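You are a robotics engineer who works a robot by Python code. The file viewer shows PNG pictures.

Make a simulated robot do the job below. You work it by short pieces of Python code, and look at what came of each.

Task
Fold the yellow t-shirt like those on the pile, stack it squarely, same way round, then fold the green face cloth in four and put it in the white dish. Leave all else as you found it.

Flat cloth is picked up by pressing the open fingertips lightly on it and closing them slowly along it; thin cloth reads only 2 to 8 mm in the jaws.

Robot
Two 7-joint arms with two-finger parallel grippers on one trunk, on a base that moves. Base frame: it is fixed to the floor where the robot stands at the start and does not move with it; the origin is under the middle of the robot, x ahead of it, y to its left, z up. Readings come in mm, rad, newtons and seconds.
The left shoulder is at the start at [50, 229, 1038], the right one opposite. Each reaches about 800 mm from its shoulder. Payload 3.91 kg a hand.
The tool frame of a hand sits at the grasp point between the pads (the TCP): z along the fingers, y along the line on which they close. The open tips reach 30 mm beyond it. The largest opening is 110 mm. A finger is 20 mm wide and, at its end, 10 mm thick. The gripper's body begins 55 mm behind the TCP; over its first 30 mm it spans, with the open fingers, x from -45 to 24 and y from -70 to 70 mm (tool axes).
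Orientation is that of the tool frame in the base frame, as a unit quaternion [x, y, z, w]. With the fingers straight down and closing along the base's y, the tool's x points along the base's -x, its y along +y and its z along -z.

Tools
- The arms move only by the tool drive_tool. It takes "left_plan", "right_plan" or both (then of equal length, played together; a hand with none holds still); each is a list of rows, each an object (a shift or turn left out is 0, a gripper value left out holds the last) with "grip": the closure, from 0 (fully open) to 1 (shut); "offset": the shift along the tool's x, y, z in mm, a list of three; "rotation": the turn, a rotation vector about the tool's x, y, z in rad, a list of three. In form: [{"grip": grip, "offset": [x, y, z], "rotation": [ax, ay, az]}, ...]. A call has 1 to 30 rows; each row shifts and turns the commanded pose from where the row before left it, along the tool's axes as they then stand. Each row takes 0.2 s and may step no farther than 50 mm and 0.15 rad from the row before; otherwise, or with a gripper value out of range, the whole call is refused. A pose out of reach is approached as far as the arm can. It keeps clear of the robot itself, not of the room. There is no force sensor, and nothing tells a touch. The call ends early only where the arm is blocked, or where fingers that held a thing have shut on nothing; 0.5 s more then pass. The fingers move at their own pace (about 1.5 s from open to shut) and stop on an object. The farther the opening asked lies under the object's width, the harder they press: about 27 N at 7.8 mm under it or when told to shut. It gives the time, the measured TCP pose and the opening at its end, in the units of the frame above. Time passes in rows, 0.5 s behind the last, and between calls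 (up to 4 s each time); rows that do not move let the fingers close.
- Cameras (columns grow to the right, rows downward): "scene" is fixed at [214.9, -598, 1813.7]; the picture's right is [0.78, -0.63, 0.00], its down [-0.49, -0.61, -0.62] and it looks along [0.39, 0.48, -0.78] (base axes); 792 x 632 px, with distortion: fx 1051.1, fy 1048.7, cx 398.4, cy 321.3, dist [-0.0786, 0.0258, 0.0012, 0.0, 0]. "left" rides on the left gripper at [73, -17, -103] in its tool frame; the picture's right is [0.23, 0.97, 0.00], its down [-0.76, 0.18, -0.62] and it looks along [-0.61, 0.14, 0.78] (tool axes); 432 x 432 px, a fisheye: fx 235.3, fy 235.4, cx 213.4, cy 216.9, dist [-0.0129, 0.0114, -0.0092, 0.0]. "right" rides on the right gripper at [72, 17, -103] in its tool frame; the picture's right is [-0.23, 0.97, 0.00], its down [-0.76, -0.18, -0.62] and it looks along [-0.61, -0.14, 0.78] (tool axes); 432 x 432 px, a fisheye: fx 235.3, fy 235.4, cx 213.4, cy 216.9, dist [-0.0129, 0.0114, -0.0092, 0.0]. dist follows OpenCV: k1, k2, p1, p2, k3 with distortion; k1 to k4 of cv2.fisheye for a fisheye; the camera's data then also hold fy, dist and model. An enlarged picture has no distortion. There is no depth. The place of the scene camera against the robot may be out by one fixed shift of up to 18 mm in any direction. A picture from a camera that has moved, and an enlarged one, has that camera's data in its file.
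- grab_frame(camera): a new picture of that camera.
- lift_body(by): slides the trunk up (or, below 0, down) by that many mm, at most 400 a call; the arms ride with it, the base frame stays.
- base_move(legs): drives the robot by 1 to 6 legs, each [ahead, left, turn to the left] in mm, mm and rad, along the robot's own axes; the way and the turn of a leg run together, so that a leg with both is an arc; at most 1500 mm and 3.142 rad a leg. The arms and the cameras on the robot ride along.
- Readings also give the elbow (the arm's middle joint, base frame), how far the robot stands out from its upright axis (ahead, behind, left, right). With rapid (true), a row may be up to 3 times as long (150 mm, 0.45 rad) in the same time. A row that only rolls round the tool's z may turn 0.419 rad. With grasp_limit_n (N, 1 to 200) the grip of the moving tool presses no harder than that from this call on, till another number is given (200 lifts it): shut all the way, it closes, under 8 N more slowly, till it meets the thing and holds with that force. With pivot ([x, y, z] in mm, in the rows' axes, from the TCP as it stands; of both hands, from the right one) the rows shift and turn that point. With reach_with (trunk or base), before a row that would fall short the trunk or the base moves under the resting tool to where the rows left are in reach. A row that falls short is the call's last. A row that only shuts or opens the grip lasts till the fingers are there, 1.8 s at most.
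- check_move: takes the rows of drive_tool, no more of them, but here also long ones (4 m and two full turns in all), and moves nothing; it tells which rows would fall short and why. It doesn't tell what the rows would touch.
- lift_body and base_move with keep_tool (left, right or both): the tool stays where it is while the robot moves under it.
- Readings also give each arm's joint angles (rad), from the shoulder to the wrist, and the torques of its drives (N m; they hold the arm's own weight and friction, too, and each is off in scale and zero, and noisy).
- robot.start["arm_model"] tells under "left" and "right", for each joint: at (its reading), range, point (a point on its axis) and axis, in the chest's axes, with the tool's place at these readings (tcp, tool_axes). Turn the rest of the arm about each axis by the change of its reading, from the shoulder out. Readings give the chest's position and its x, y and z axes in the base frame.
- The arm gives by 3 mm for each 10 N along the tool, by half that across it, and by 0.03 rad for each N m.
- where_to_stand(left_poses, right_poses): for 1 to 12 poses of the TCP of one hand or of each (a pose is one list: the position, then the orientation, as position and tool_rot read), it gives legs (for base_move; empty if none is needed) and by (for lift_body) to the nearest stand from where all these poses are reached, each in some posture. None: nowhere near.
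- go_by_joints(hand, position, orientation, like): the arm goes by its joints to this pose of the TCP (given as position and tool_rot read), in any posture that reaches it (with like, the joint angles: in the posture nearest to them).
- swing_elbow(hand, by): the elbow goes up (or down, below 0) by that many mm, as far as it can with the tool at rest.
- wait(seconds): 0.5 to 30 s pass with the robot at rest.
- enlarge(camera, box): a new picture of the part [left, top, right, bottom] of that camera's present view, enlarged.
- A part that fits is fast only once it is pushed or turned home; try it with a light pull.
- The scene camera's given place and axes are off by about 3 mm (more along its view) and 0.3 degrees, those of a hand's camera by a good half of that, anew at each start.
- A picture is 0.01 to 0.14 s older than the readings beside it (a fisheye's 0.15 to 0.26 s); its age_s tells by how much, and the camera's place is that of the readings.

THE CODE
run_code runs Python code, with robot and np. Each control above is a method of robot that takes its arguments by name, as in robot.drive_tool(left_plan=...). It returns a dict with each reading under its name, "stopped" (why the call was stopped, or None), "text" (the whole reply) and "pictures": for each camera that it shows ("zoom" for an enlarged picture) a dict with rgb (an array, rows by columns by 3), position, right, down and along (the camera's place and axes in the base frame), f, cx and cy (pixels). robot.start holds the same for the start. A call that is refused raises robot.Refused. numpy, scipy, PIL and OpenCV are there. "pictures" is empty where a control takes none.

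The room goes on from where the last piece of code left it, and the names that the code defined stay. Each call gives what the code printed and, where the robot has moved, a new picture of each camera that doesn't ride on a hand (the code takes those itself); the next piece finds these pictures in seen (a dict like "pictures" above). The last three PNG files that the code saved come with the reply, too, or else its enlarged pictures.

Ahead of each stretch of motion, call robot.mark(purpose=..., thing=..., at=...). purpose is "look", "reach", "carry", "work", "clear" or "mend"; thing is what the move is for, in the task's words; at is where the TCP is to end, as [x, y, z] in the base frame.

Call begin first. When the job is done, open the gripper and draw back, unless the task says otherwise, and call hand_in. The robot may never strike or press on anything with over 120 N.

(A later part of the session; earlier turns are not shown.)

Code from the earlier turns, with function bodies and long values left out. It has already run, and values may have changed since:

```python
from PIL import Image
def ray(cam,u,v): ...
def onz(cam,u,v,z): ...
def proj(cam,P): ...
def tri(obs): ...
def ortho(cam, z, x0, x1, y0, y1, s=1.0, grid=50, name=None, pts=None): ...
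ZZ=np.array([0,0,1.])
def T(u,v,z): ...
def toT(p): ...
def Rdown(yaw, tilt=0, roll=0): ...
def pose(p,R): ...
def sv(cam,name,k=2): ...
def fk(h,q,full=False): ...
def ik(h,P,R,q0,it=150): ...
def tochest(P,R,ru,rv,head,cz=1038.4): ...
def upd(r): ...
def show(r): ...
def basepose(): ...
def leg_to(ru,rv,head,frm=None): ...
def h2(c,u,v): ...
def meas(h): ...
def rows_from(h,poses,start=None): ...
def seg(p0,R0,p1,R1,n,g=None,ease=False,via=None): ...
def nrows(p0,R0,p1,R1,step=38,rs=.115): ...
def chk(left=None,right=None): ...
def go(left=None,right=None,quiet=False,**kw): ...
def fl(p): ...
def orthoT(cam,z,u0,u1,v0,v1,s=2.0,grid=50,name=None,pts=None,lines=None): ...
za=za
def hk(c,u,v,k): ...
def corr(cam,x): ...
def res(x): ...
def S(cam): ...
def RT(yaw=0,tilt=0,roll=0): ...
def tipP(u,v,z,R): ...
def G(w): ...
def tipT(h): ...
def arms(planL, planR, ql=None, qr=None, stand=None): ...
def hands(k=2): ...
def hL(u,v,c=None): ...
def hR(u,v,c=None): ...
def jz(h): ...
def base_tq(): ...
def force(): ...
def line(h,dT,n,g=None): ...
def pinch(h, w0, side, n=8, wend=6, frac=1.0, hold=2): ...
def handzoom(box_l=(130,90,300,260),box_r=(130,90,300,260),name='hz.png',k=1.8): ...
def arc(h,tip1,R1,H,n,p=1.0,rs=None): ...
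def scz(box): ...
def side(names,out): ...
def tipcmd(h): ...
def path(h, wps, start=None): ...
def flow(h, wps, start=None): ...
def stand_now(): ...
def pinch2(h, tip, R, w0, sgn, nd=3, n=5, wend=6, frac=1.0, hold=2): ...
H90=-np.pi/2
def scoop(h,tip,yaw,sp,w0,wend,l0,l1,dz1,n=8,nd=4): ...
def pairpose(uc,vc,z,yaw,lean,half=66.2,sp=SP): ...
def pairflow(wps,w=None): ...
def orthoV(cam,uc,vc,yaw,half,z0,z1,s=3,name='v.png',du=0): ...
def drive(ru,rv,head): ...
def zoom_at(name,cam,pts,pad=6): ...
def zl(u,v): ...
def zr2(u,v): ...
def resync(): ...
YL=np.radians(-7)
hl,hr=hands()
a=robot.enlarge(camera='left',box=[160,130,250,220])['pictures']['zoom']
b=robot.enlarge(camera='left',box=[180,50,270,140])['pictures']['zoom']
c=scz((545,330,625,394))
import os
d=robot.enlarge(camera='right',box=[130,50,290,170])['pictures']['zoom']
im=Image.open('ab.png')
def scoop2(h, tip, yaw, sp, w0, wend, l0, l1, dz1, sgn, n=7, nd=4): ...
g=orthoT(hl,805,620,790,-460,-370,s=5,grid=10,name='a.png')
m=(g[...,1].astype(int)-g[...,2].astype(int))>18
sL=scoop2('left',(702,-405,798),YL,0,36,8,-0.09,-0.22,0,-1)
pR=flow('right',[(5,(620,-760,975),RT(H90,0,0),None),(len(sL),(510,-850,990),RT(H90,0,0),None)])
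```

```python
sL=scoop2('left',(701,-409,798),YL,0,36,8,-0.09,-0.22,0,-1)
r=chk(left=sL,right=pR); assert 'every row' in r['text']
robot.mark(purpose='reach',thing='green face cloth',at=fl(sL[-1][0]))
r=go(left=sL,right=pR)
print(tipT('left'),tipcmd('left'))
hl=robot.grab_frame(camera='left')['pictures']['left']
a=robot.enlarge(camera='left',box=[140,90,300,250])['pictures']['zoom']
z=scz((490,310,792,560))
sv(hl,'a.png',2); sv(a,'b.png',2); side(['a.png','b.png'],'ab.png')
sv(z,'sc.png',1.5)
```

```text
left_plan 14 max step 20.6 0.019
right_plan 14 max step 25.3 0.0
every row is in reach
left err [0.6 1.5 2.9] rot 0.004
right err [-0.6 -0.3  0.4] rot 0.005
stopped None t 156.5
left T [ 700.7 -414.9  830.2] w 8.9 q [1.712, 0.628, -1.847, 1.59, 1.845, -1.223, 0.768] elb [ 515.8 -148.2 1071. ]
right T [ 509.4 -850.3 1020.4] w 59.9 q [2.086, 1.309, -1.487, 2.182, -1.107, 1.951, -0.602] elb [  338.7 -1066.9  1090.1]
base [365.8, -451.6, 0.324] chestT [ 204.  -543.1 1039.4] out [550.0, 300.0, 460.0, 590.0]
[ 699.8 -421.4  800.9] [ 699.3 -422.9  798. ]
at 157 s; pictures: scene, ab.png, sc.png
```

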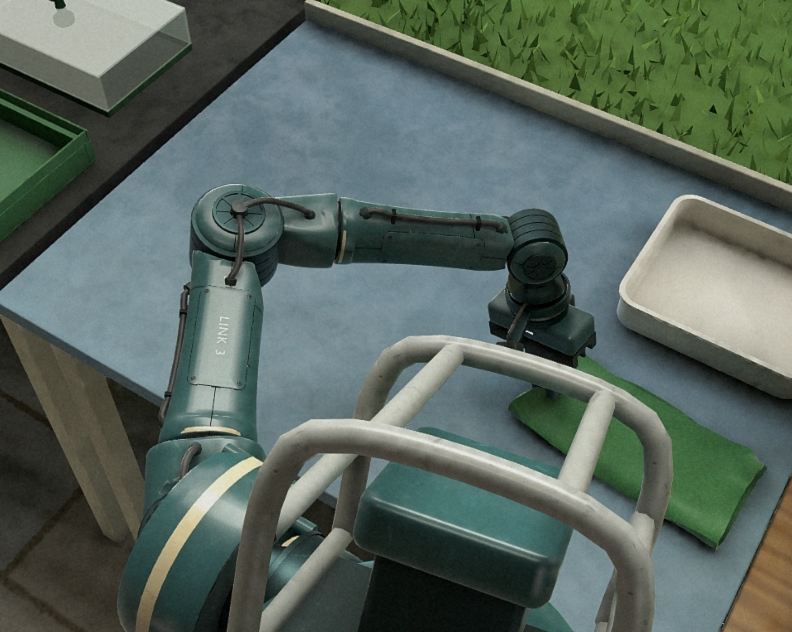

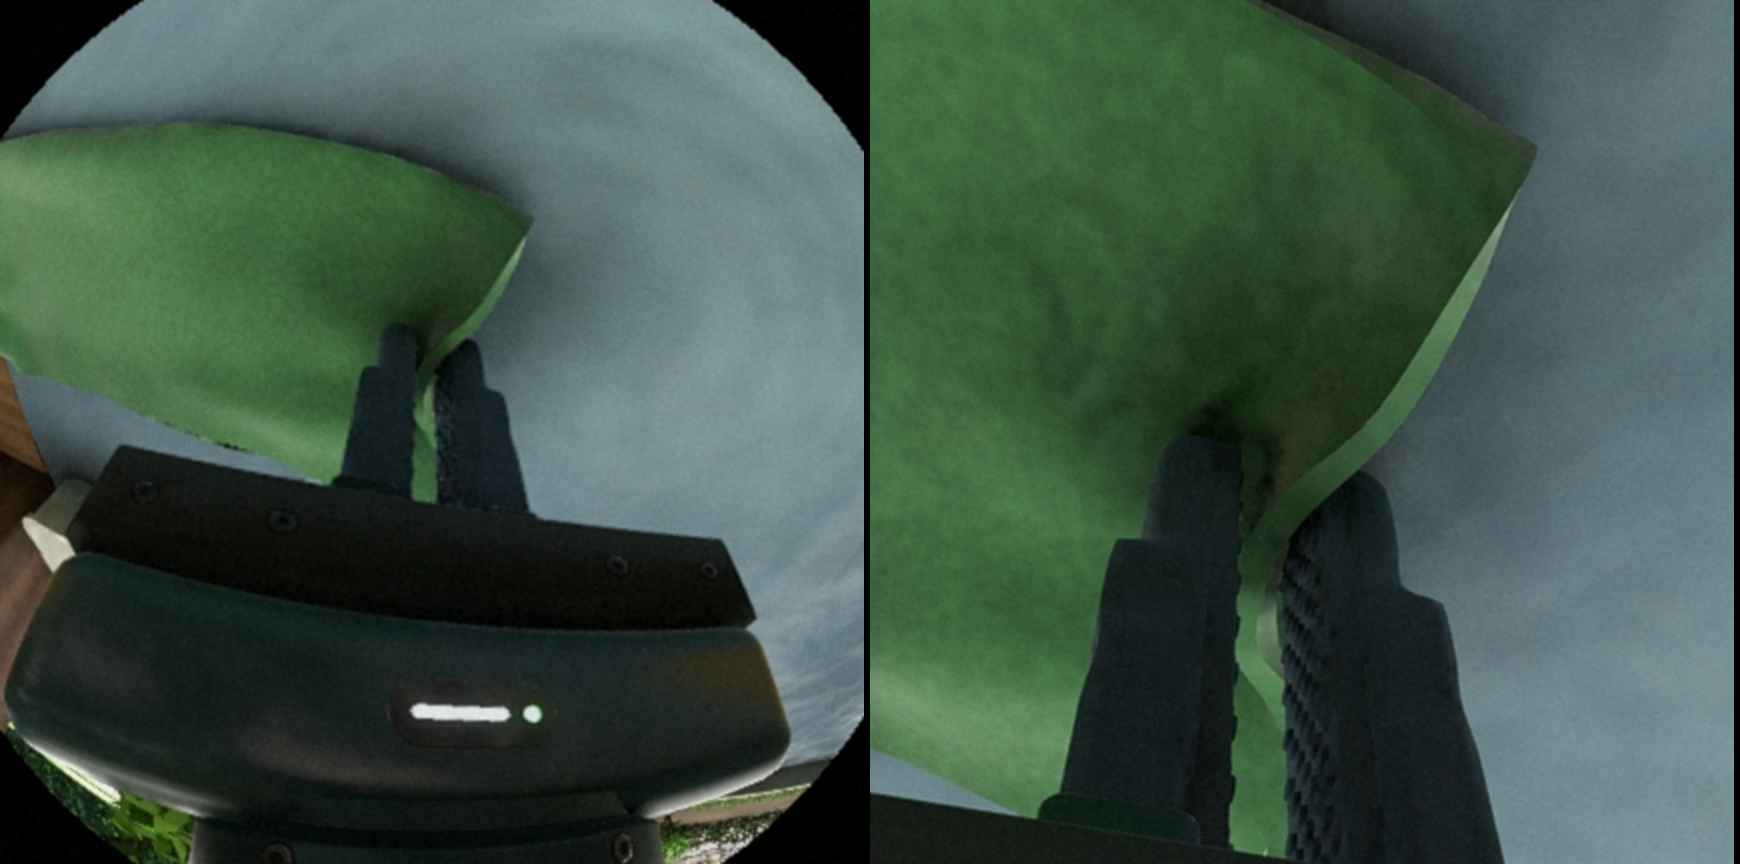

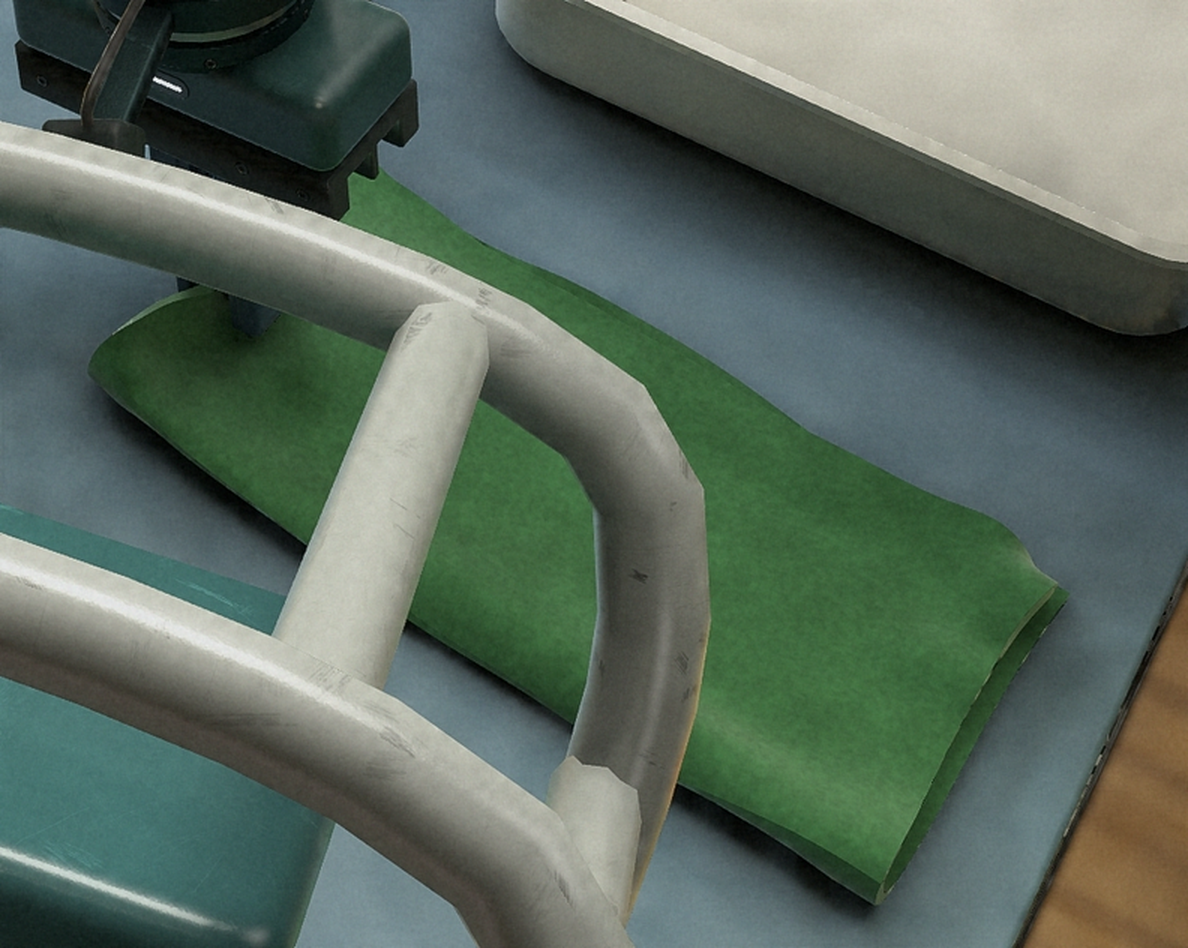

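```python
YE=np.radians(-2.5)
for rl in (0.45,0.38,0.3):
    aL=arc('left',(674,-650,820),RT(YE,0,rl),100,18,rs=lambda s:min(1,s*1.1))
    r=chk(left=aL)
aL=arc('left',(674,-650,820),RT(YE,0,0.45),100,18,rs=lambda s:min(1,s*1.1))
for p,R,g in aL: print(toT(p+30*R[:,2]).round(0))
```

```text
left_plan 18 max step 20.4 0.041
left hand would fall short: row 16, 17, 18 (row 16: joint 2 at its end (1 is at the shoulder); short by 6.0 mm and 0.017 rad; no clear posture reaches the last pose from here; it does with the base 100.0 mm ahead and 0.0 to the left; it does with the tool turned by [-0.244, -0.07, 0.0] rad about the base axes; with reach_with the robot looks for a place from which the rows are in reach)
left_plan 18 max step 20.3 0.037
left hand would fall short: row 17, 18 (row 17: joint 2 at its end (1 is at the shoulder); short by 4.0 mm and 0.0 rad; no clear posture reaches the last pose from here; it does with the base 100.0 mm ahead and 0.0 to the left; it does with the tool turned by [-0.244, -0.07, 0.0] rad about the base axes; with reach_with the robot looks for a place from which the rows are in reach)
left_plan 18 max step 20.2 0.032
every row is in reach
[ 699. -429.  816.]
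[ 698. -437.  834.]
[ 697. -447.  850.]
[ 695. -459.  866.]
[ 694. -472.  879.]
[ 692. -487.  891.]
[ 690. -503.  900.]
[ 688. -520.  906.]
[ 687. -536.  909.]
[ 685. -553.  909.]
[ 683. -570.  906.]
[ 681. -586.  900.]
[ 680. -600.  892.]
[ 678. -614.  881.]
[ 677. -626.  868.]
[ 676. -636.  853.]
[ 675. -644.  837.]
[ 674. -650.  820.]
at 157 s; pictures: scene
```

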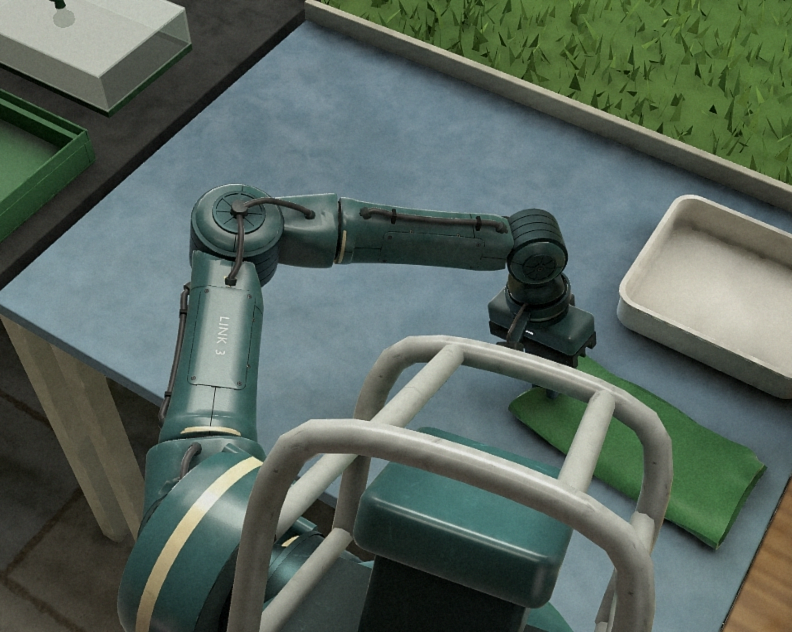

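```python
RE=RT(YE,0,0.27)
aL=arc('left',(674,-650,820),RE,100,18)
r=chk(left=aL); assert 'every row' in r['text']
robot.mark(purpose='work',thing='green face cloth',at=fl(aL[-1][0]))
r=go(left=aL[:7])
def lookL(box=(140,90,300,250)):
    global hl,z,za
    hl=robot.grab_frame(camera='left')['pictures']['left']
    za=robot.enlarge(camera='left',box=list(box))['pictures']['zoom']
    z=scz((490,310,792,560))
    sv(hl,'a.png',2); sv(za,'b.png',2); side(['a.png','b.png'],'ab.png')
    sv(z,'sc.png',1.5)
lookL()
```

```text
left_plan 18 max step 20.1 0.037
every row is in reach
left err [0.2 0.9 1. ] rot 0.007
stopped None t 158.5
left T [ 690.8 -500.8  930.7] w 3.3 q [1.909, 0.326, -1.787, 1.464, 1.936, -1.473, 0.995] elb [ 539.4 -234.3 1133.8]
right T [ 509.8 -850.3 1020.2] w 59.9 q [2.087, 1.307, -1.487, 2.178, -1.103, 1.955, -0.6] elb [  339.  -1066.1  1089. ]
base [365.8, -451.5, 0.324] chestT [ 204.5 -543.1 1038. ] out [530.0, 300.0, 370.0, 590.0]
at 159 s; pictures: scene, ab.png, sc.png
```

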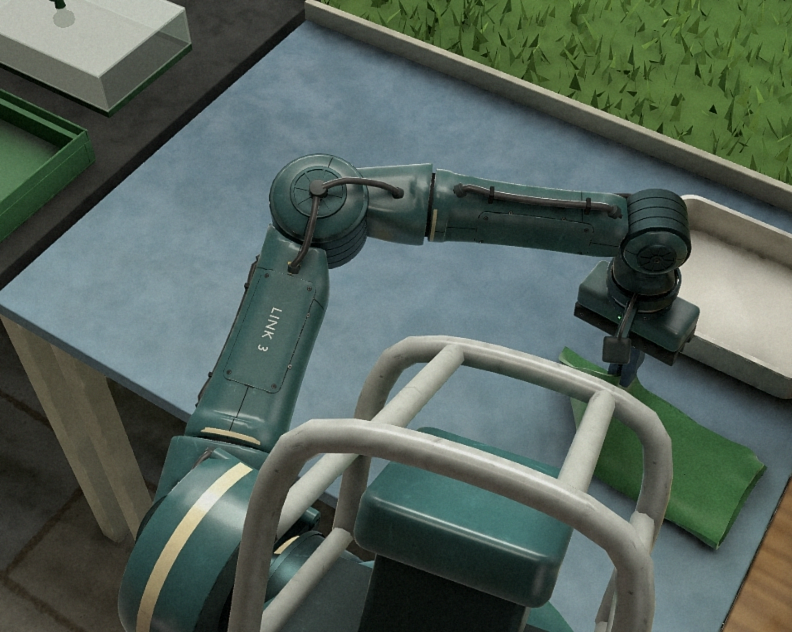

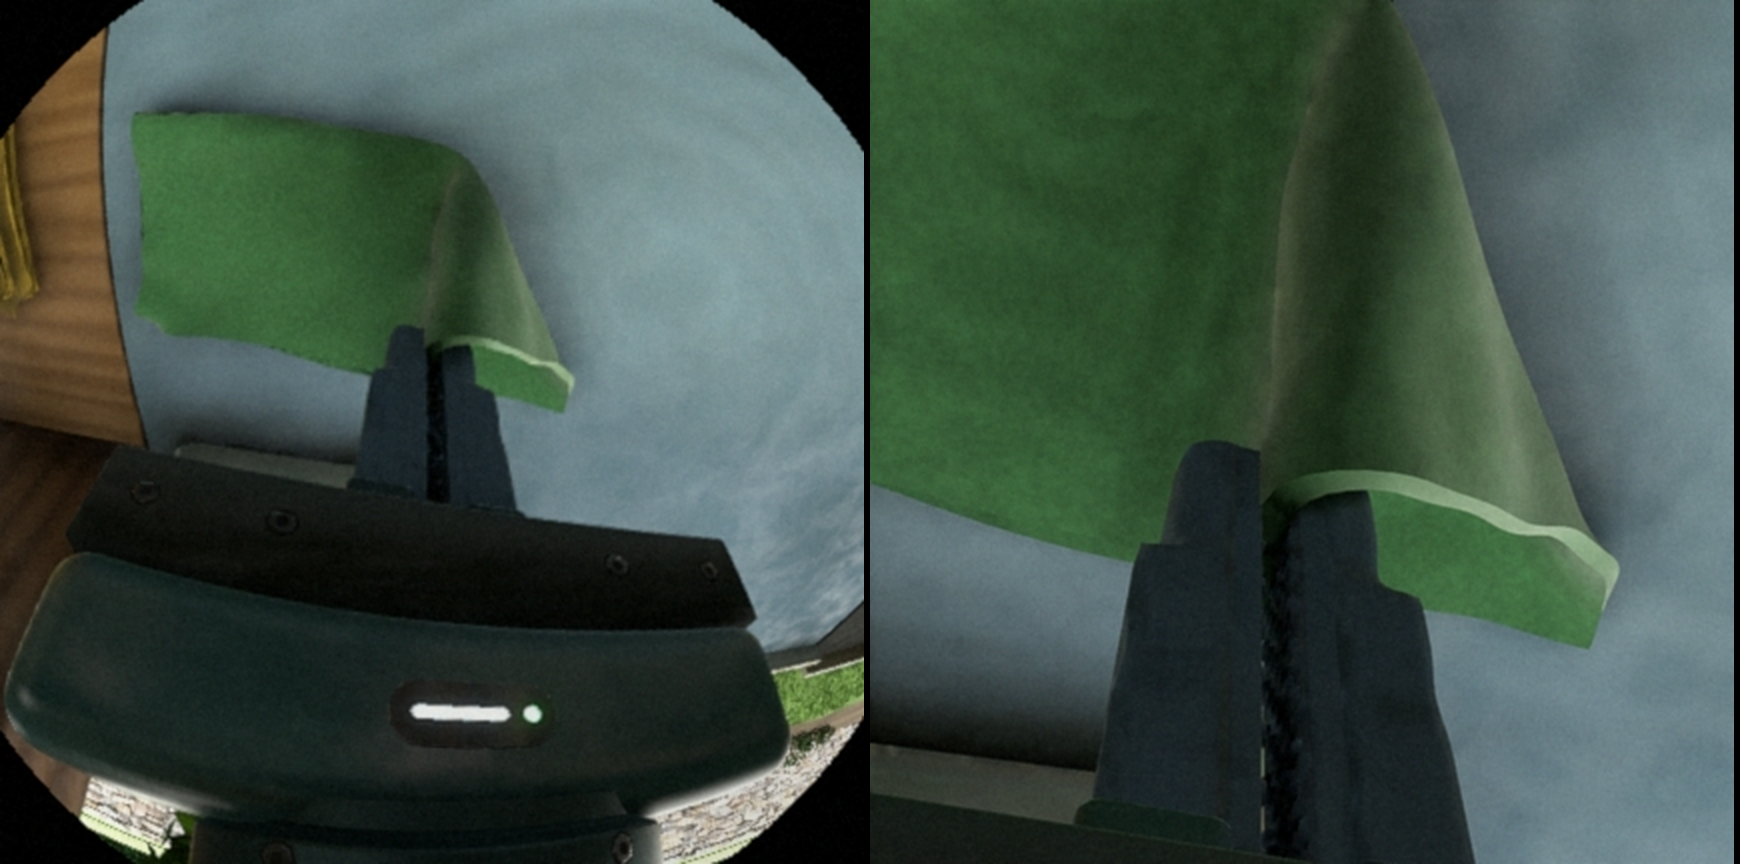

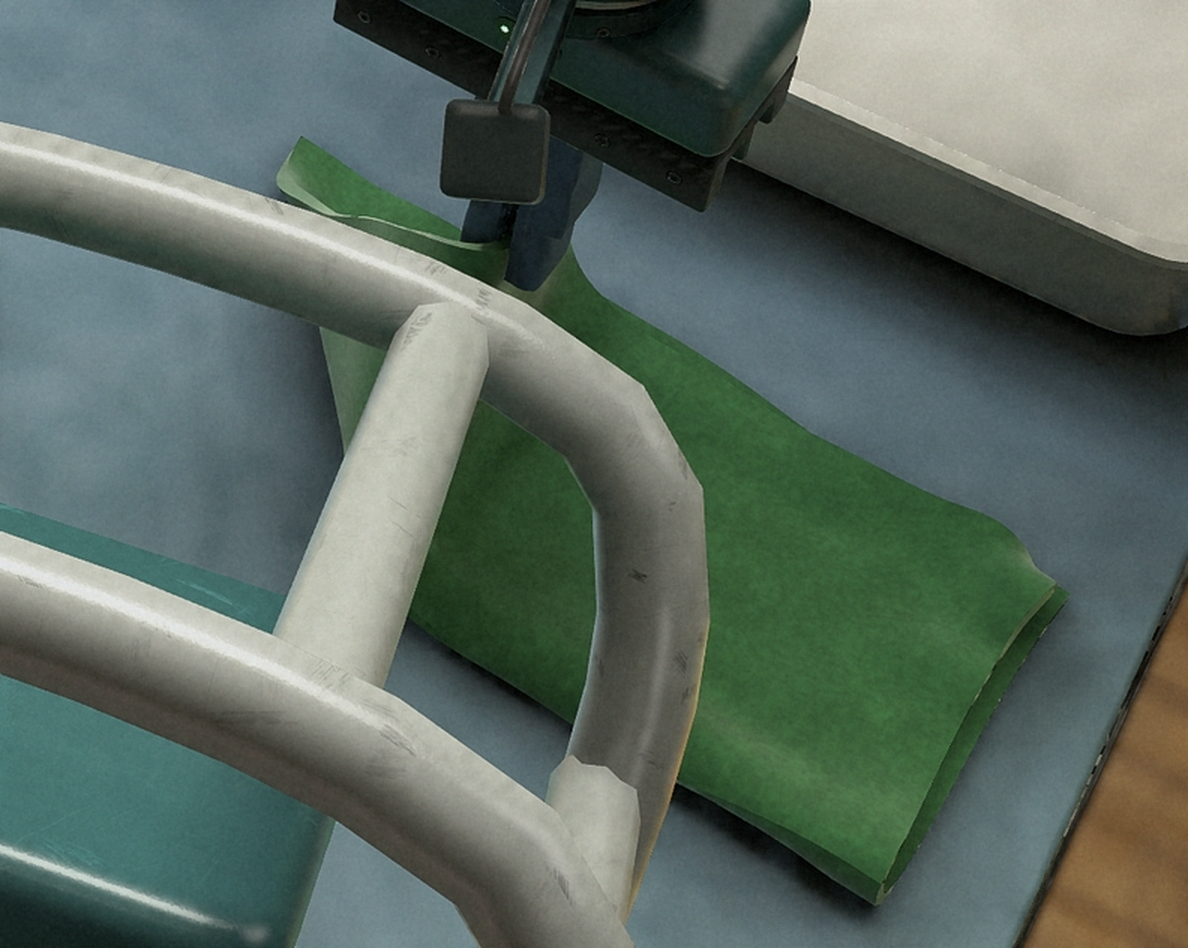

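```python
R0=RT(YL,0,-0.2)
bL=flow('left',[(2,(694,-470,882),aL[4][1],None),(4,(697,-443,853),aL[2][1],None),(6,(699,-426,825),aL[0][1],None),(8,(700,-418,808),R0,None),
   (9,(700,-414,809),R0,14),(10,(701,-408,811),R0,28),(11,(701,-402,815),RT(YL,0,-0.17),42),(12,(701,-400,824),RT(YL,0,-0.14),54),(15,(701,-417,865),RT(YL,0,-0.075),54)])
r=chk(left=bL); assert 'every row' in r['text']
robot.mark(purpose='mend',thing='green face cloth',at=fl(bL[-1][0]))
r=go(left=bL)
lookL((140,50,320,230))
orthoT(hl,805,560,820,-740,-360,s=2.6,grid=20,name='o.png');
```

```text
left_plan 15 max step 20.8 0.033
every row is in reach
left err [0.  0.5 0.6] rot 0.009
stopped None t 162.4
left T [ 701.3 -414.3  895.5] w 54.0 q [1.861, 0.562, -1.836, 1.574, 1.862, -1.417, 0.84] elb [ 518.1 -165.9 1112. ]
right T [ 509.8 -850.5 1020.1] w 59.9 q [2.086, 1.309, -1.487, 2.18, -1.105, 1.953, -0.6] elb [  338.8 -1067.   1089.8]
base [365.8, -451.6, 0.324] chestT [ 204.3 -543.1 1039.3] out [540.0, 300.0, 440.0, 590.0]
at 162 s; pictures: scene, ab.png, sc.png, o.png
```

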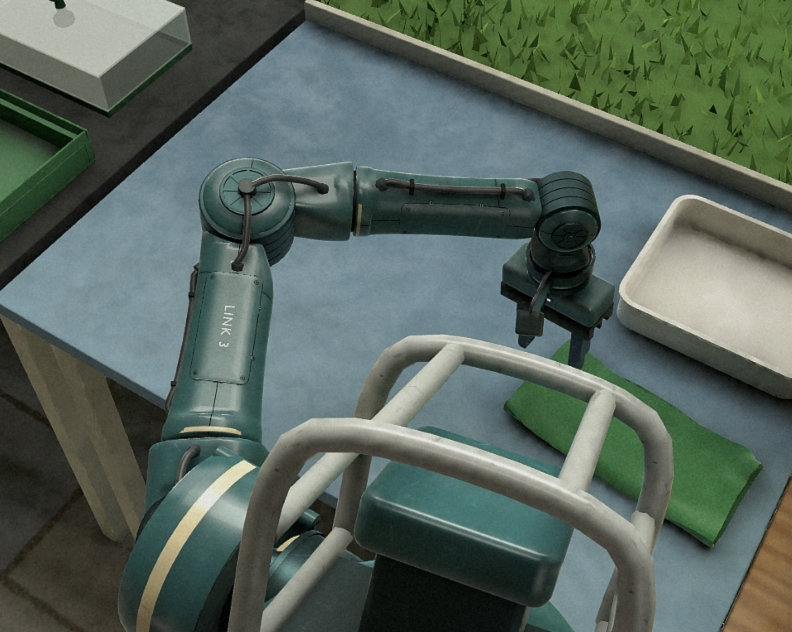

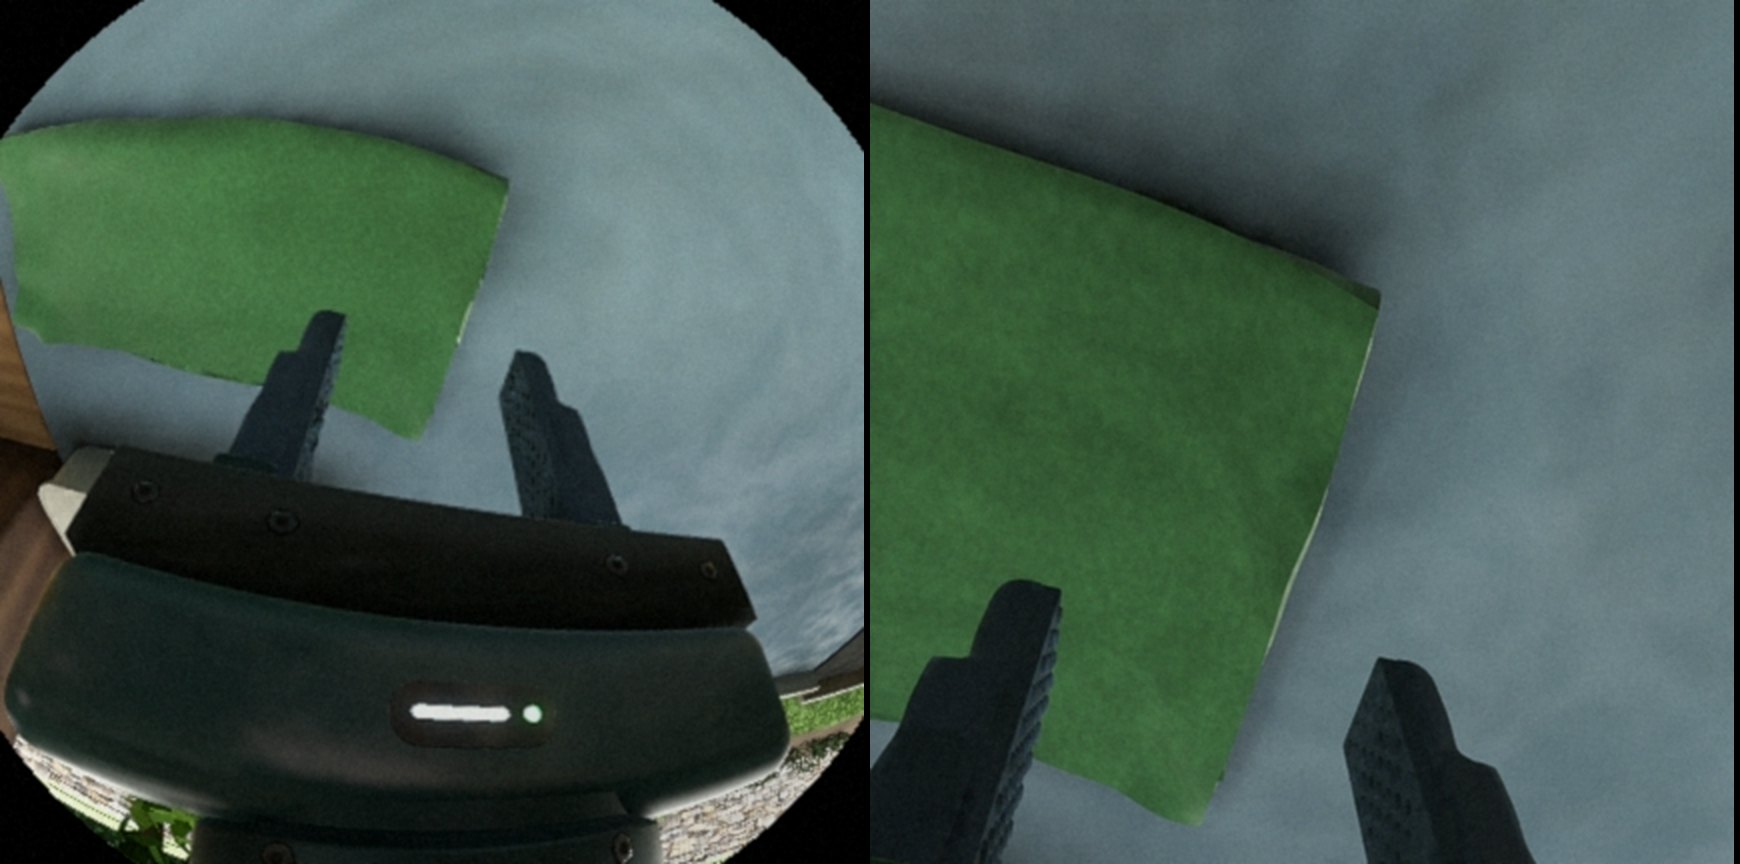

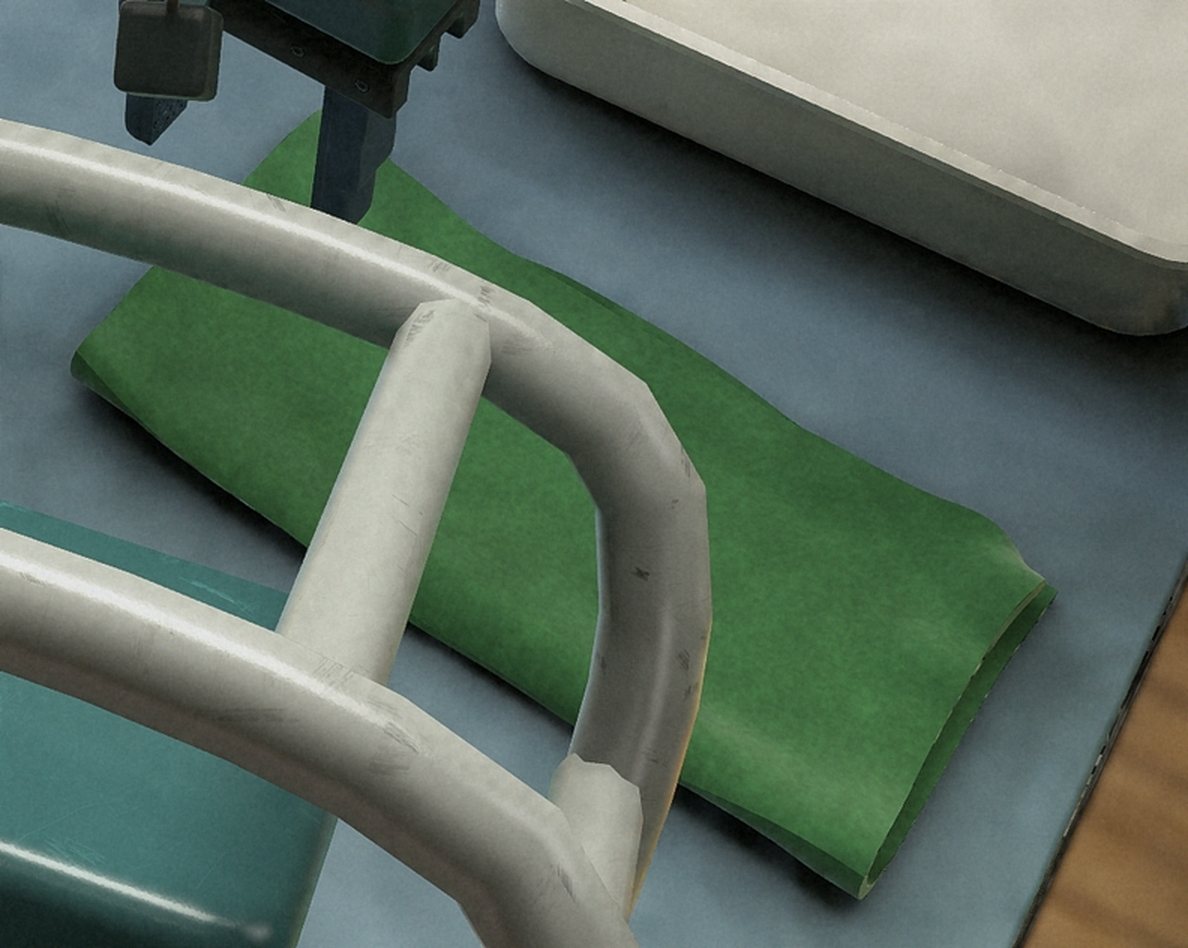

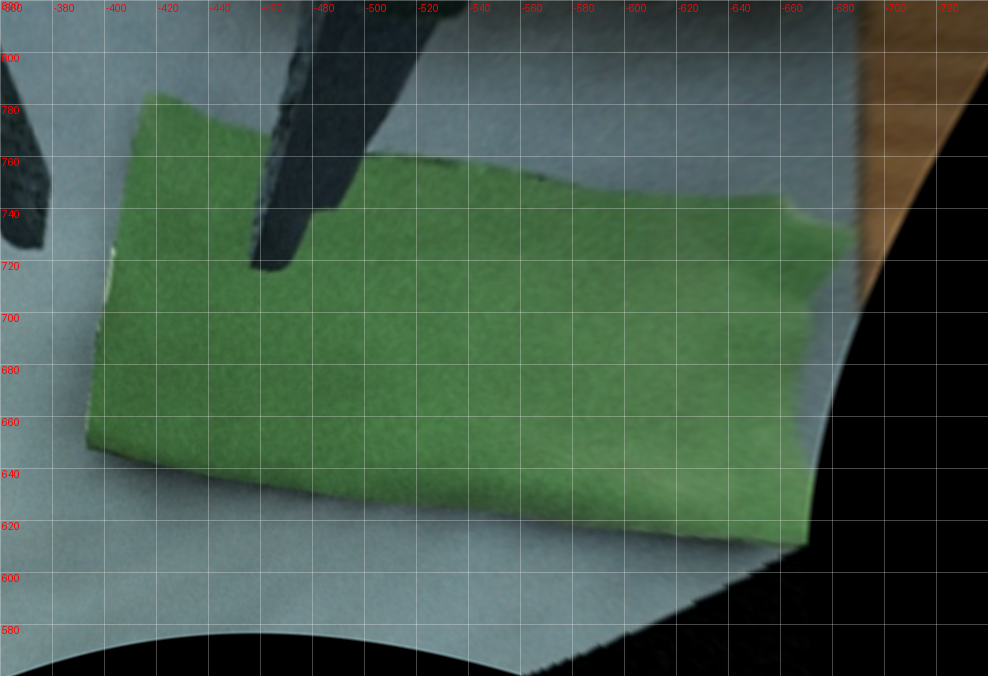

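```python
def scoop3(h,tip,yaw,w0,wend,dh,sgn,n=10,nd=4,rmax=0.26,sp=0):
    # finger on the sgn*y side rests on the cloth and stays put; the other, dh lower, sweeps along the table
    rl=lambda w: sgn*min(rmax,dh/(w+6))
    R=RT(yaw,sp,rl(w0)); out=path(h,[(tip,R,None,nd)]); out.append((out[-1][0],R,None))
    side_=sgn*R[:,1].copy(); side_[2]=0; side_/=np.linalg.norm(side_); t0=T(*tip)
    for i in range(1,n+1):
        w=w0+(wend-w0)*i/n; R=RT(yaw,sp,rl(w))
        t=t0+side_*(w0-w)/2; out.append((t-30*R[:,2],R,G(w)))
    return out+[(out[-1][0],R,1.0)]*2
YL=np.radians(-8)
sL=scoop3('left',(707,-417,798.3),YL,54,12,4.8,-1)
r=chk(left=sL); assert 'every row' in r['text']
robot.mark(purpose='mend',thing='green face cloth',at=fl(sL[-1][0]))
r=go(left=sL)
print(tipT('left'),tipcmd('left'))
lookL()
```

```text
left_plan 17 max step 16.7 0.044
every row is in reach
left err [0.7 1.9 2.5] rot 0.003
stopped None t 166.5
left T [ 705.9 -428.3  829.8] w 8.1 q [1.689, 0.604, -1.82, 1.553, 1.866, -1.211, 0.737] elb [ 519.6 -154.7 1065. ]
right T [ 509.6 -850.4 1020.3] w 59.9 q [2.086, 1.307, -1.487, 2.178, -1.105, 1.953, -0.6] elb [  338.7 -1066.8  1089. ]
base [365.8, -451.6, 0.324] chestT [ 204.2 -542.9 1038.5] out [560.0, 300.0, 460.0, 590.0]
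[ 704.9 -436.   800.8] [ 704.1 -437.8  798.3]
at 167 s; pictures: scene, ab.png, sc.png
```

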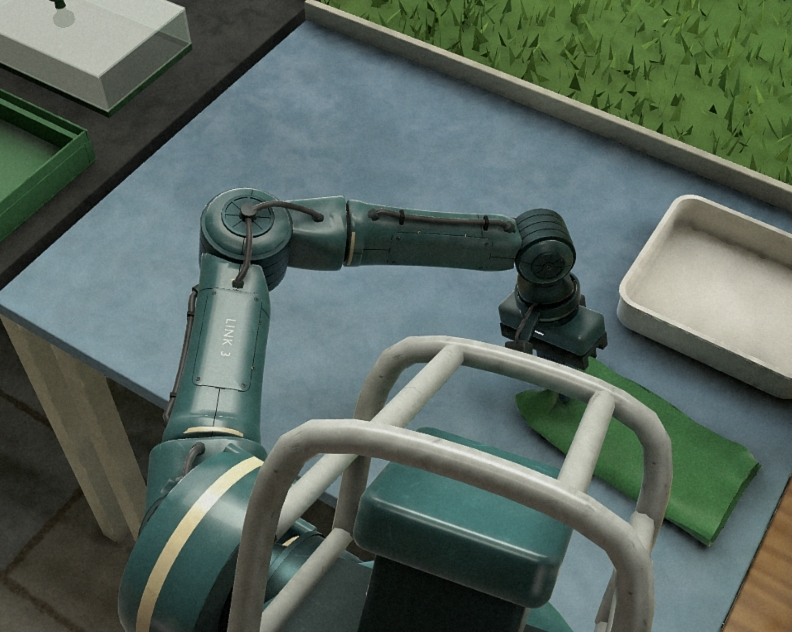

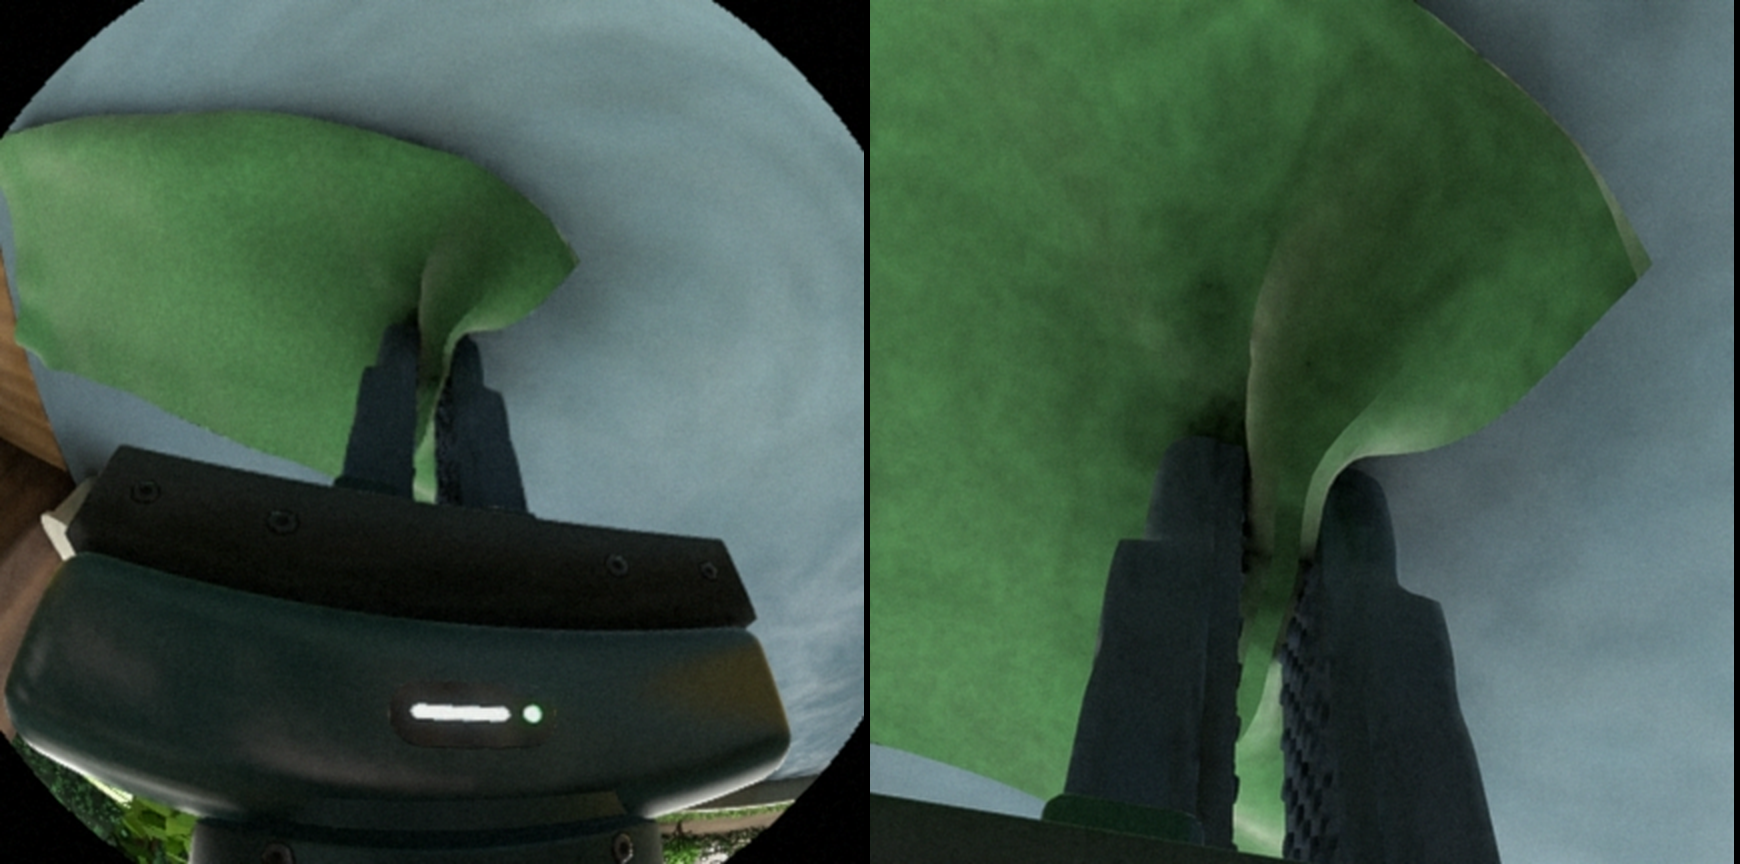

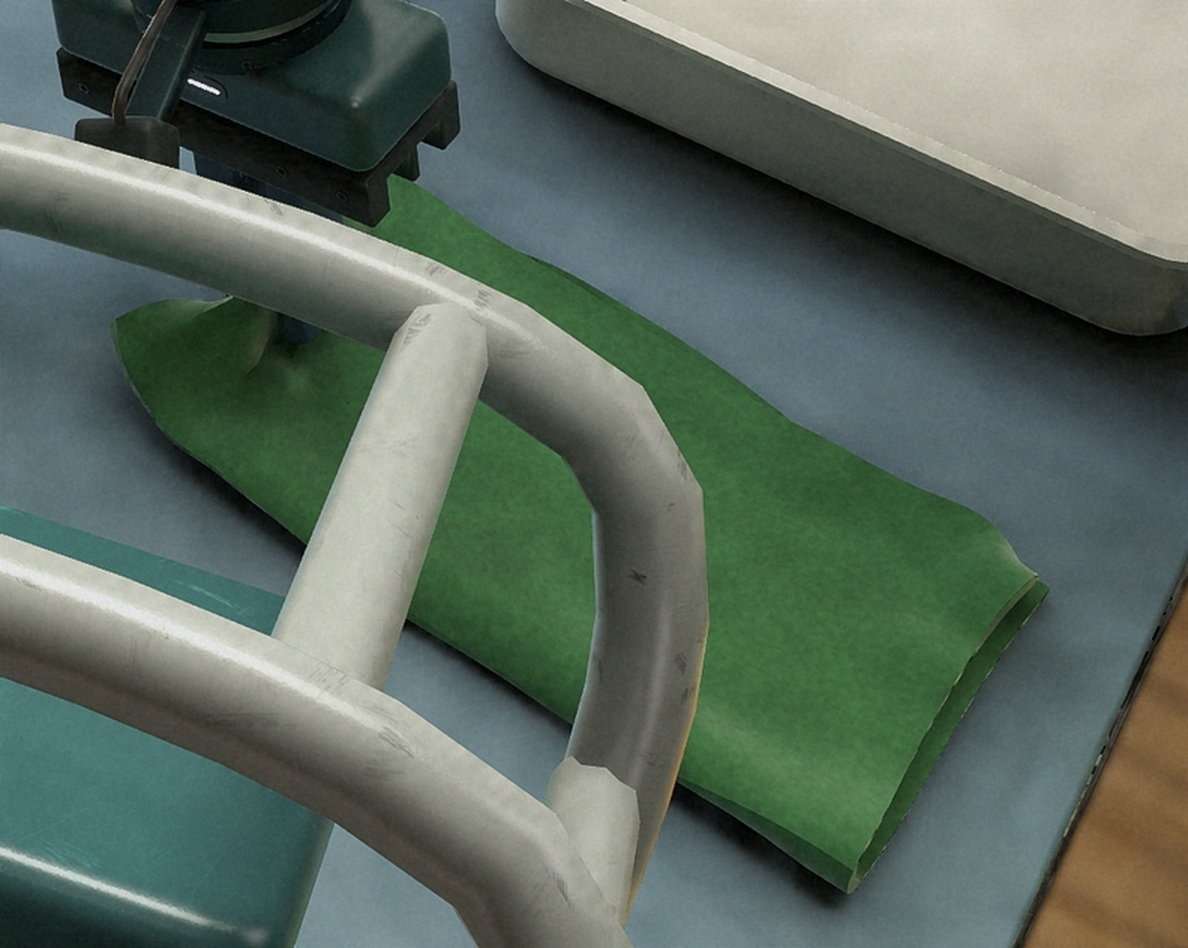

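```python
for nm,(a,b),zz in (('farR',(1049,592),802),('nearR',(850,892),804),('midR',(955,735),802)):
    print(nm,toT(onz(*hk(z,a,b,1.5),zz)).round(1))
aL=arc('left',(678,-628,821),RT(YE,0,0.33),88,17)
r=chk(left=aL); assert 'every row' in r['text']
robot.mark(purpose='work',thing='green face cloth',at=fl(aL[-1][0]))
r=go(left=aL[:5])
lookL()
```

```text
farR [ 731.2 -675.8  802. ]
nearR [ 607.9 -662.   804. ]
midR [ 671.5 -669.3  802. ]
left_plan 17 max step 18.8 0.047
every row is in reach
left err [-0.1  1.2  0.7] rot 0.005
stopped None t 168.0
left T [ 698.4 -478.1  904.4] w 7.4 q [1.857, 0.417, -1.806, 1.504, 1.92, -1.388, 0.918] elb [ 535.9 -207.  1115.9]
right T [ 509.9 -850.2 1020.3] w 59.9 q [2.087, 1.307, -1.487, 2.178, -1.103, 1.955, -0.6] elb [  339.1 -1066.   1089.1]
base [365.8, -451.5, 0.324] chestT [ 204.6 -542.8 1038.5] out [540.0, 300.0, 400.0, 590.0]
at 168 s; pictures: scene, ab.png, sc.png
```

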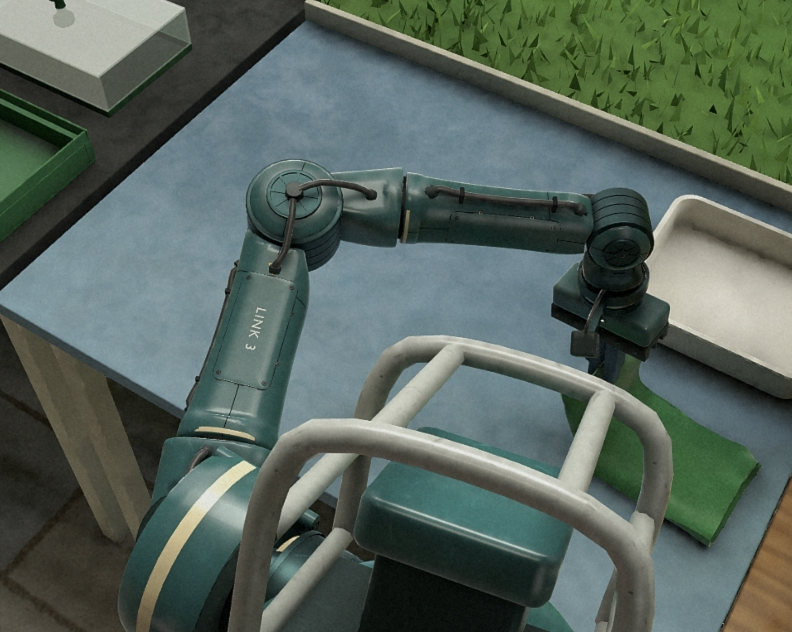

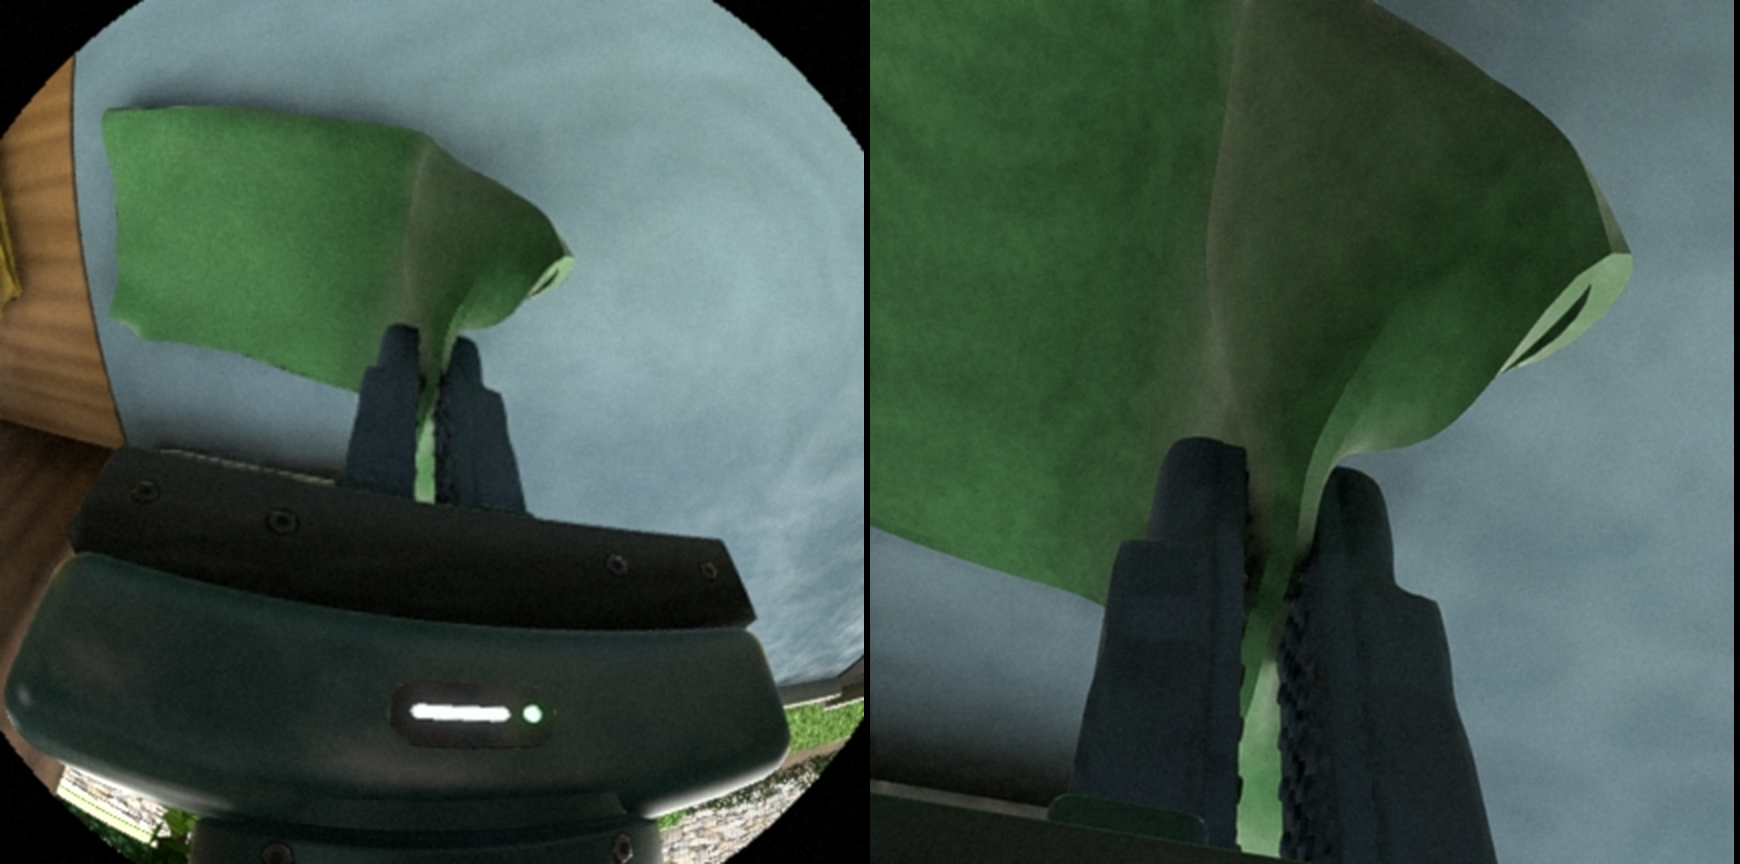

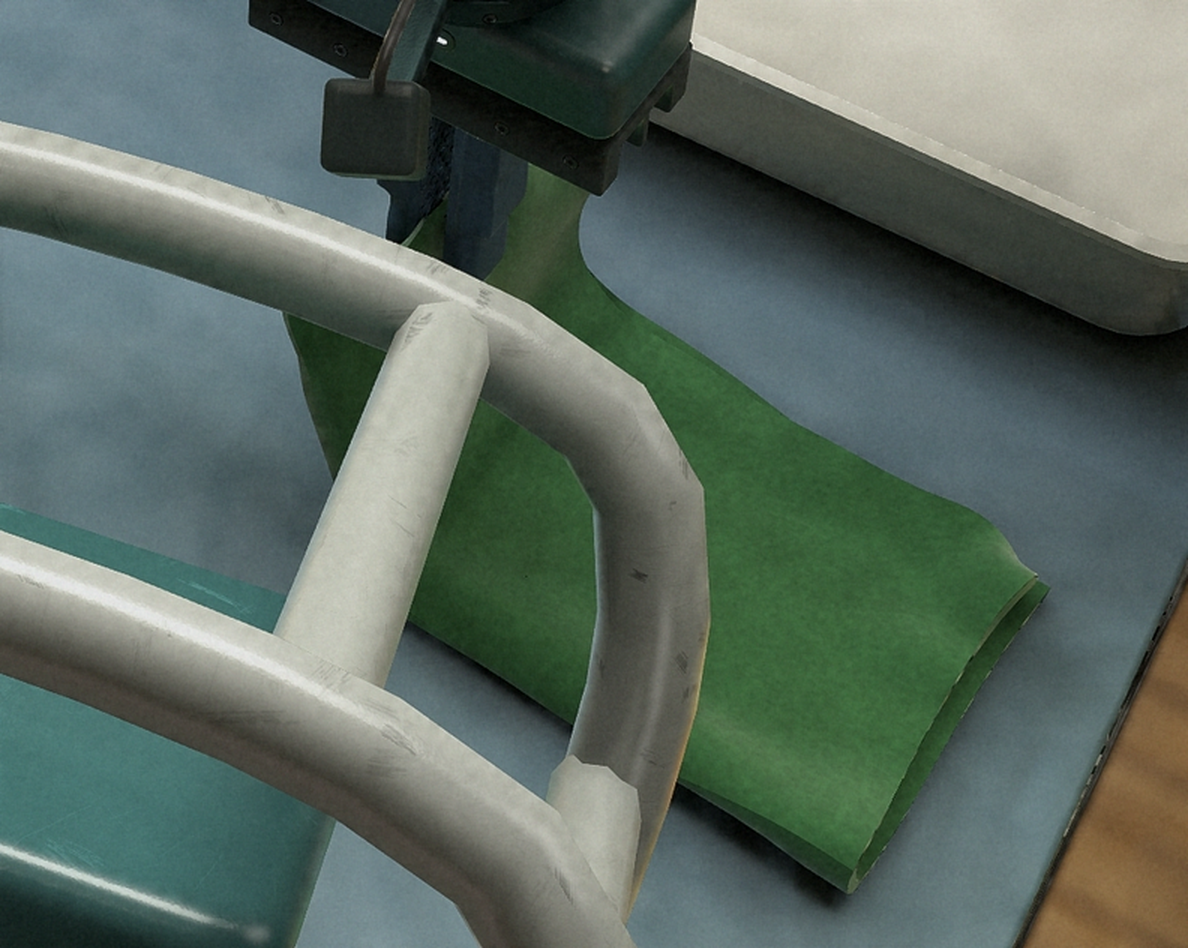

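```python
r=go(left=aL[5:14])
print(tipT('left'))
lookL((110,70,330,290))
```

```text
left err [0.1 1.2 0.4] rot 0.006
stopped None t 170.7
left T [ 680.8 -612.6  894.1] w 7.0 q [1.857, -0.204, -1.888, 1.037, 1.894, -1.646, 1.108] elb [ 543.7 -396.1 1117.9]
right T [ 509.8 -850.3 1020.2] w 59.9 q [2.084, 1.309, -1.489, 2.182, -1.107, 1.951, -0.602] elb [  338.8 -1066.9  1090.1]
base [365.8, -451.5, 0.324] chestT [ 204.3 -543.  1039.7] out [520.0, 300.0, 300.0, 590.0]
[ 681.2 -604.8  865.2]
at 171 s; pictures: scene, ab.png, sc.png
```

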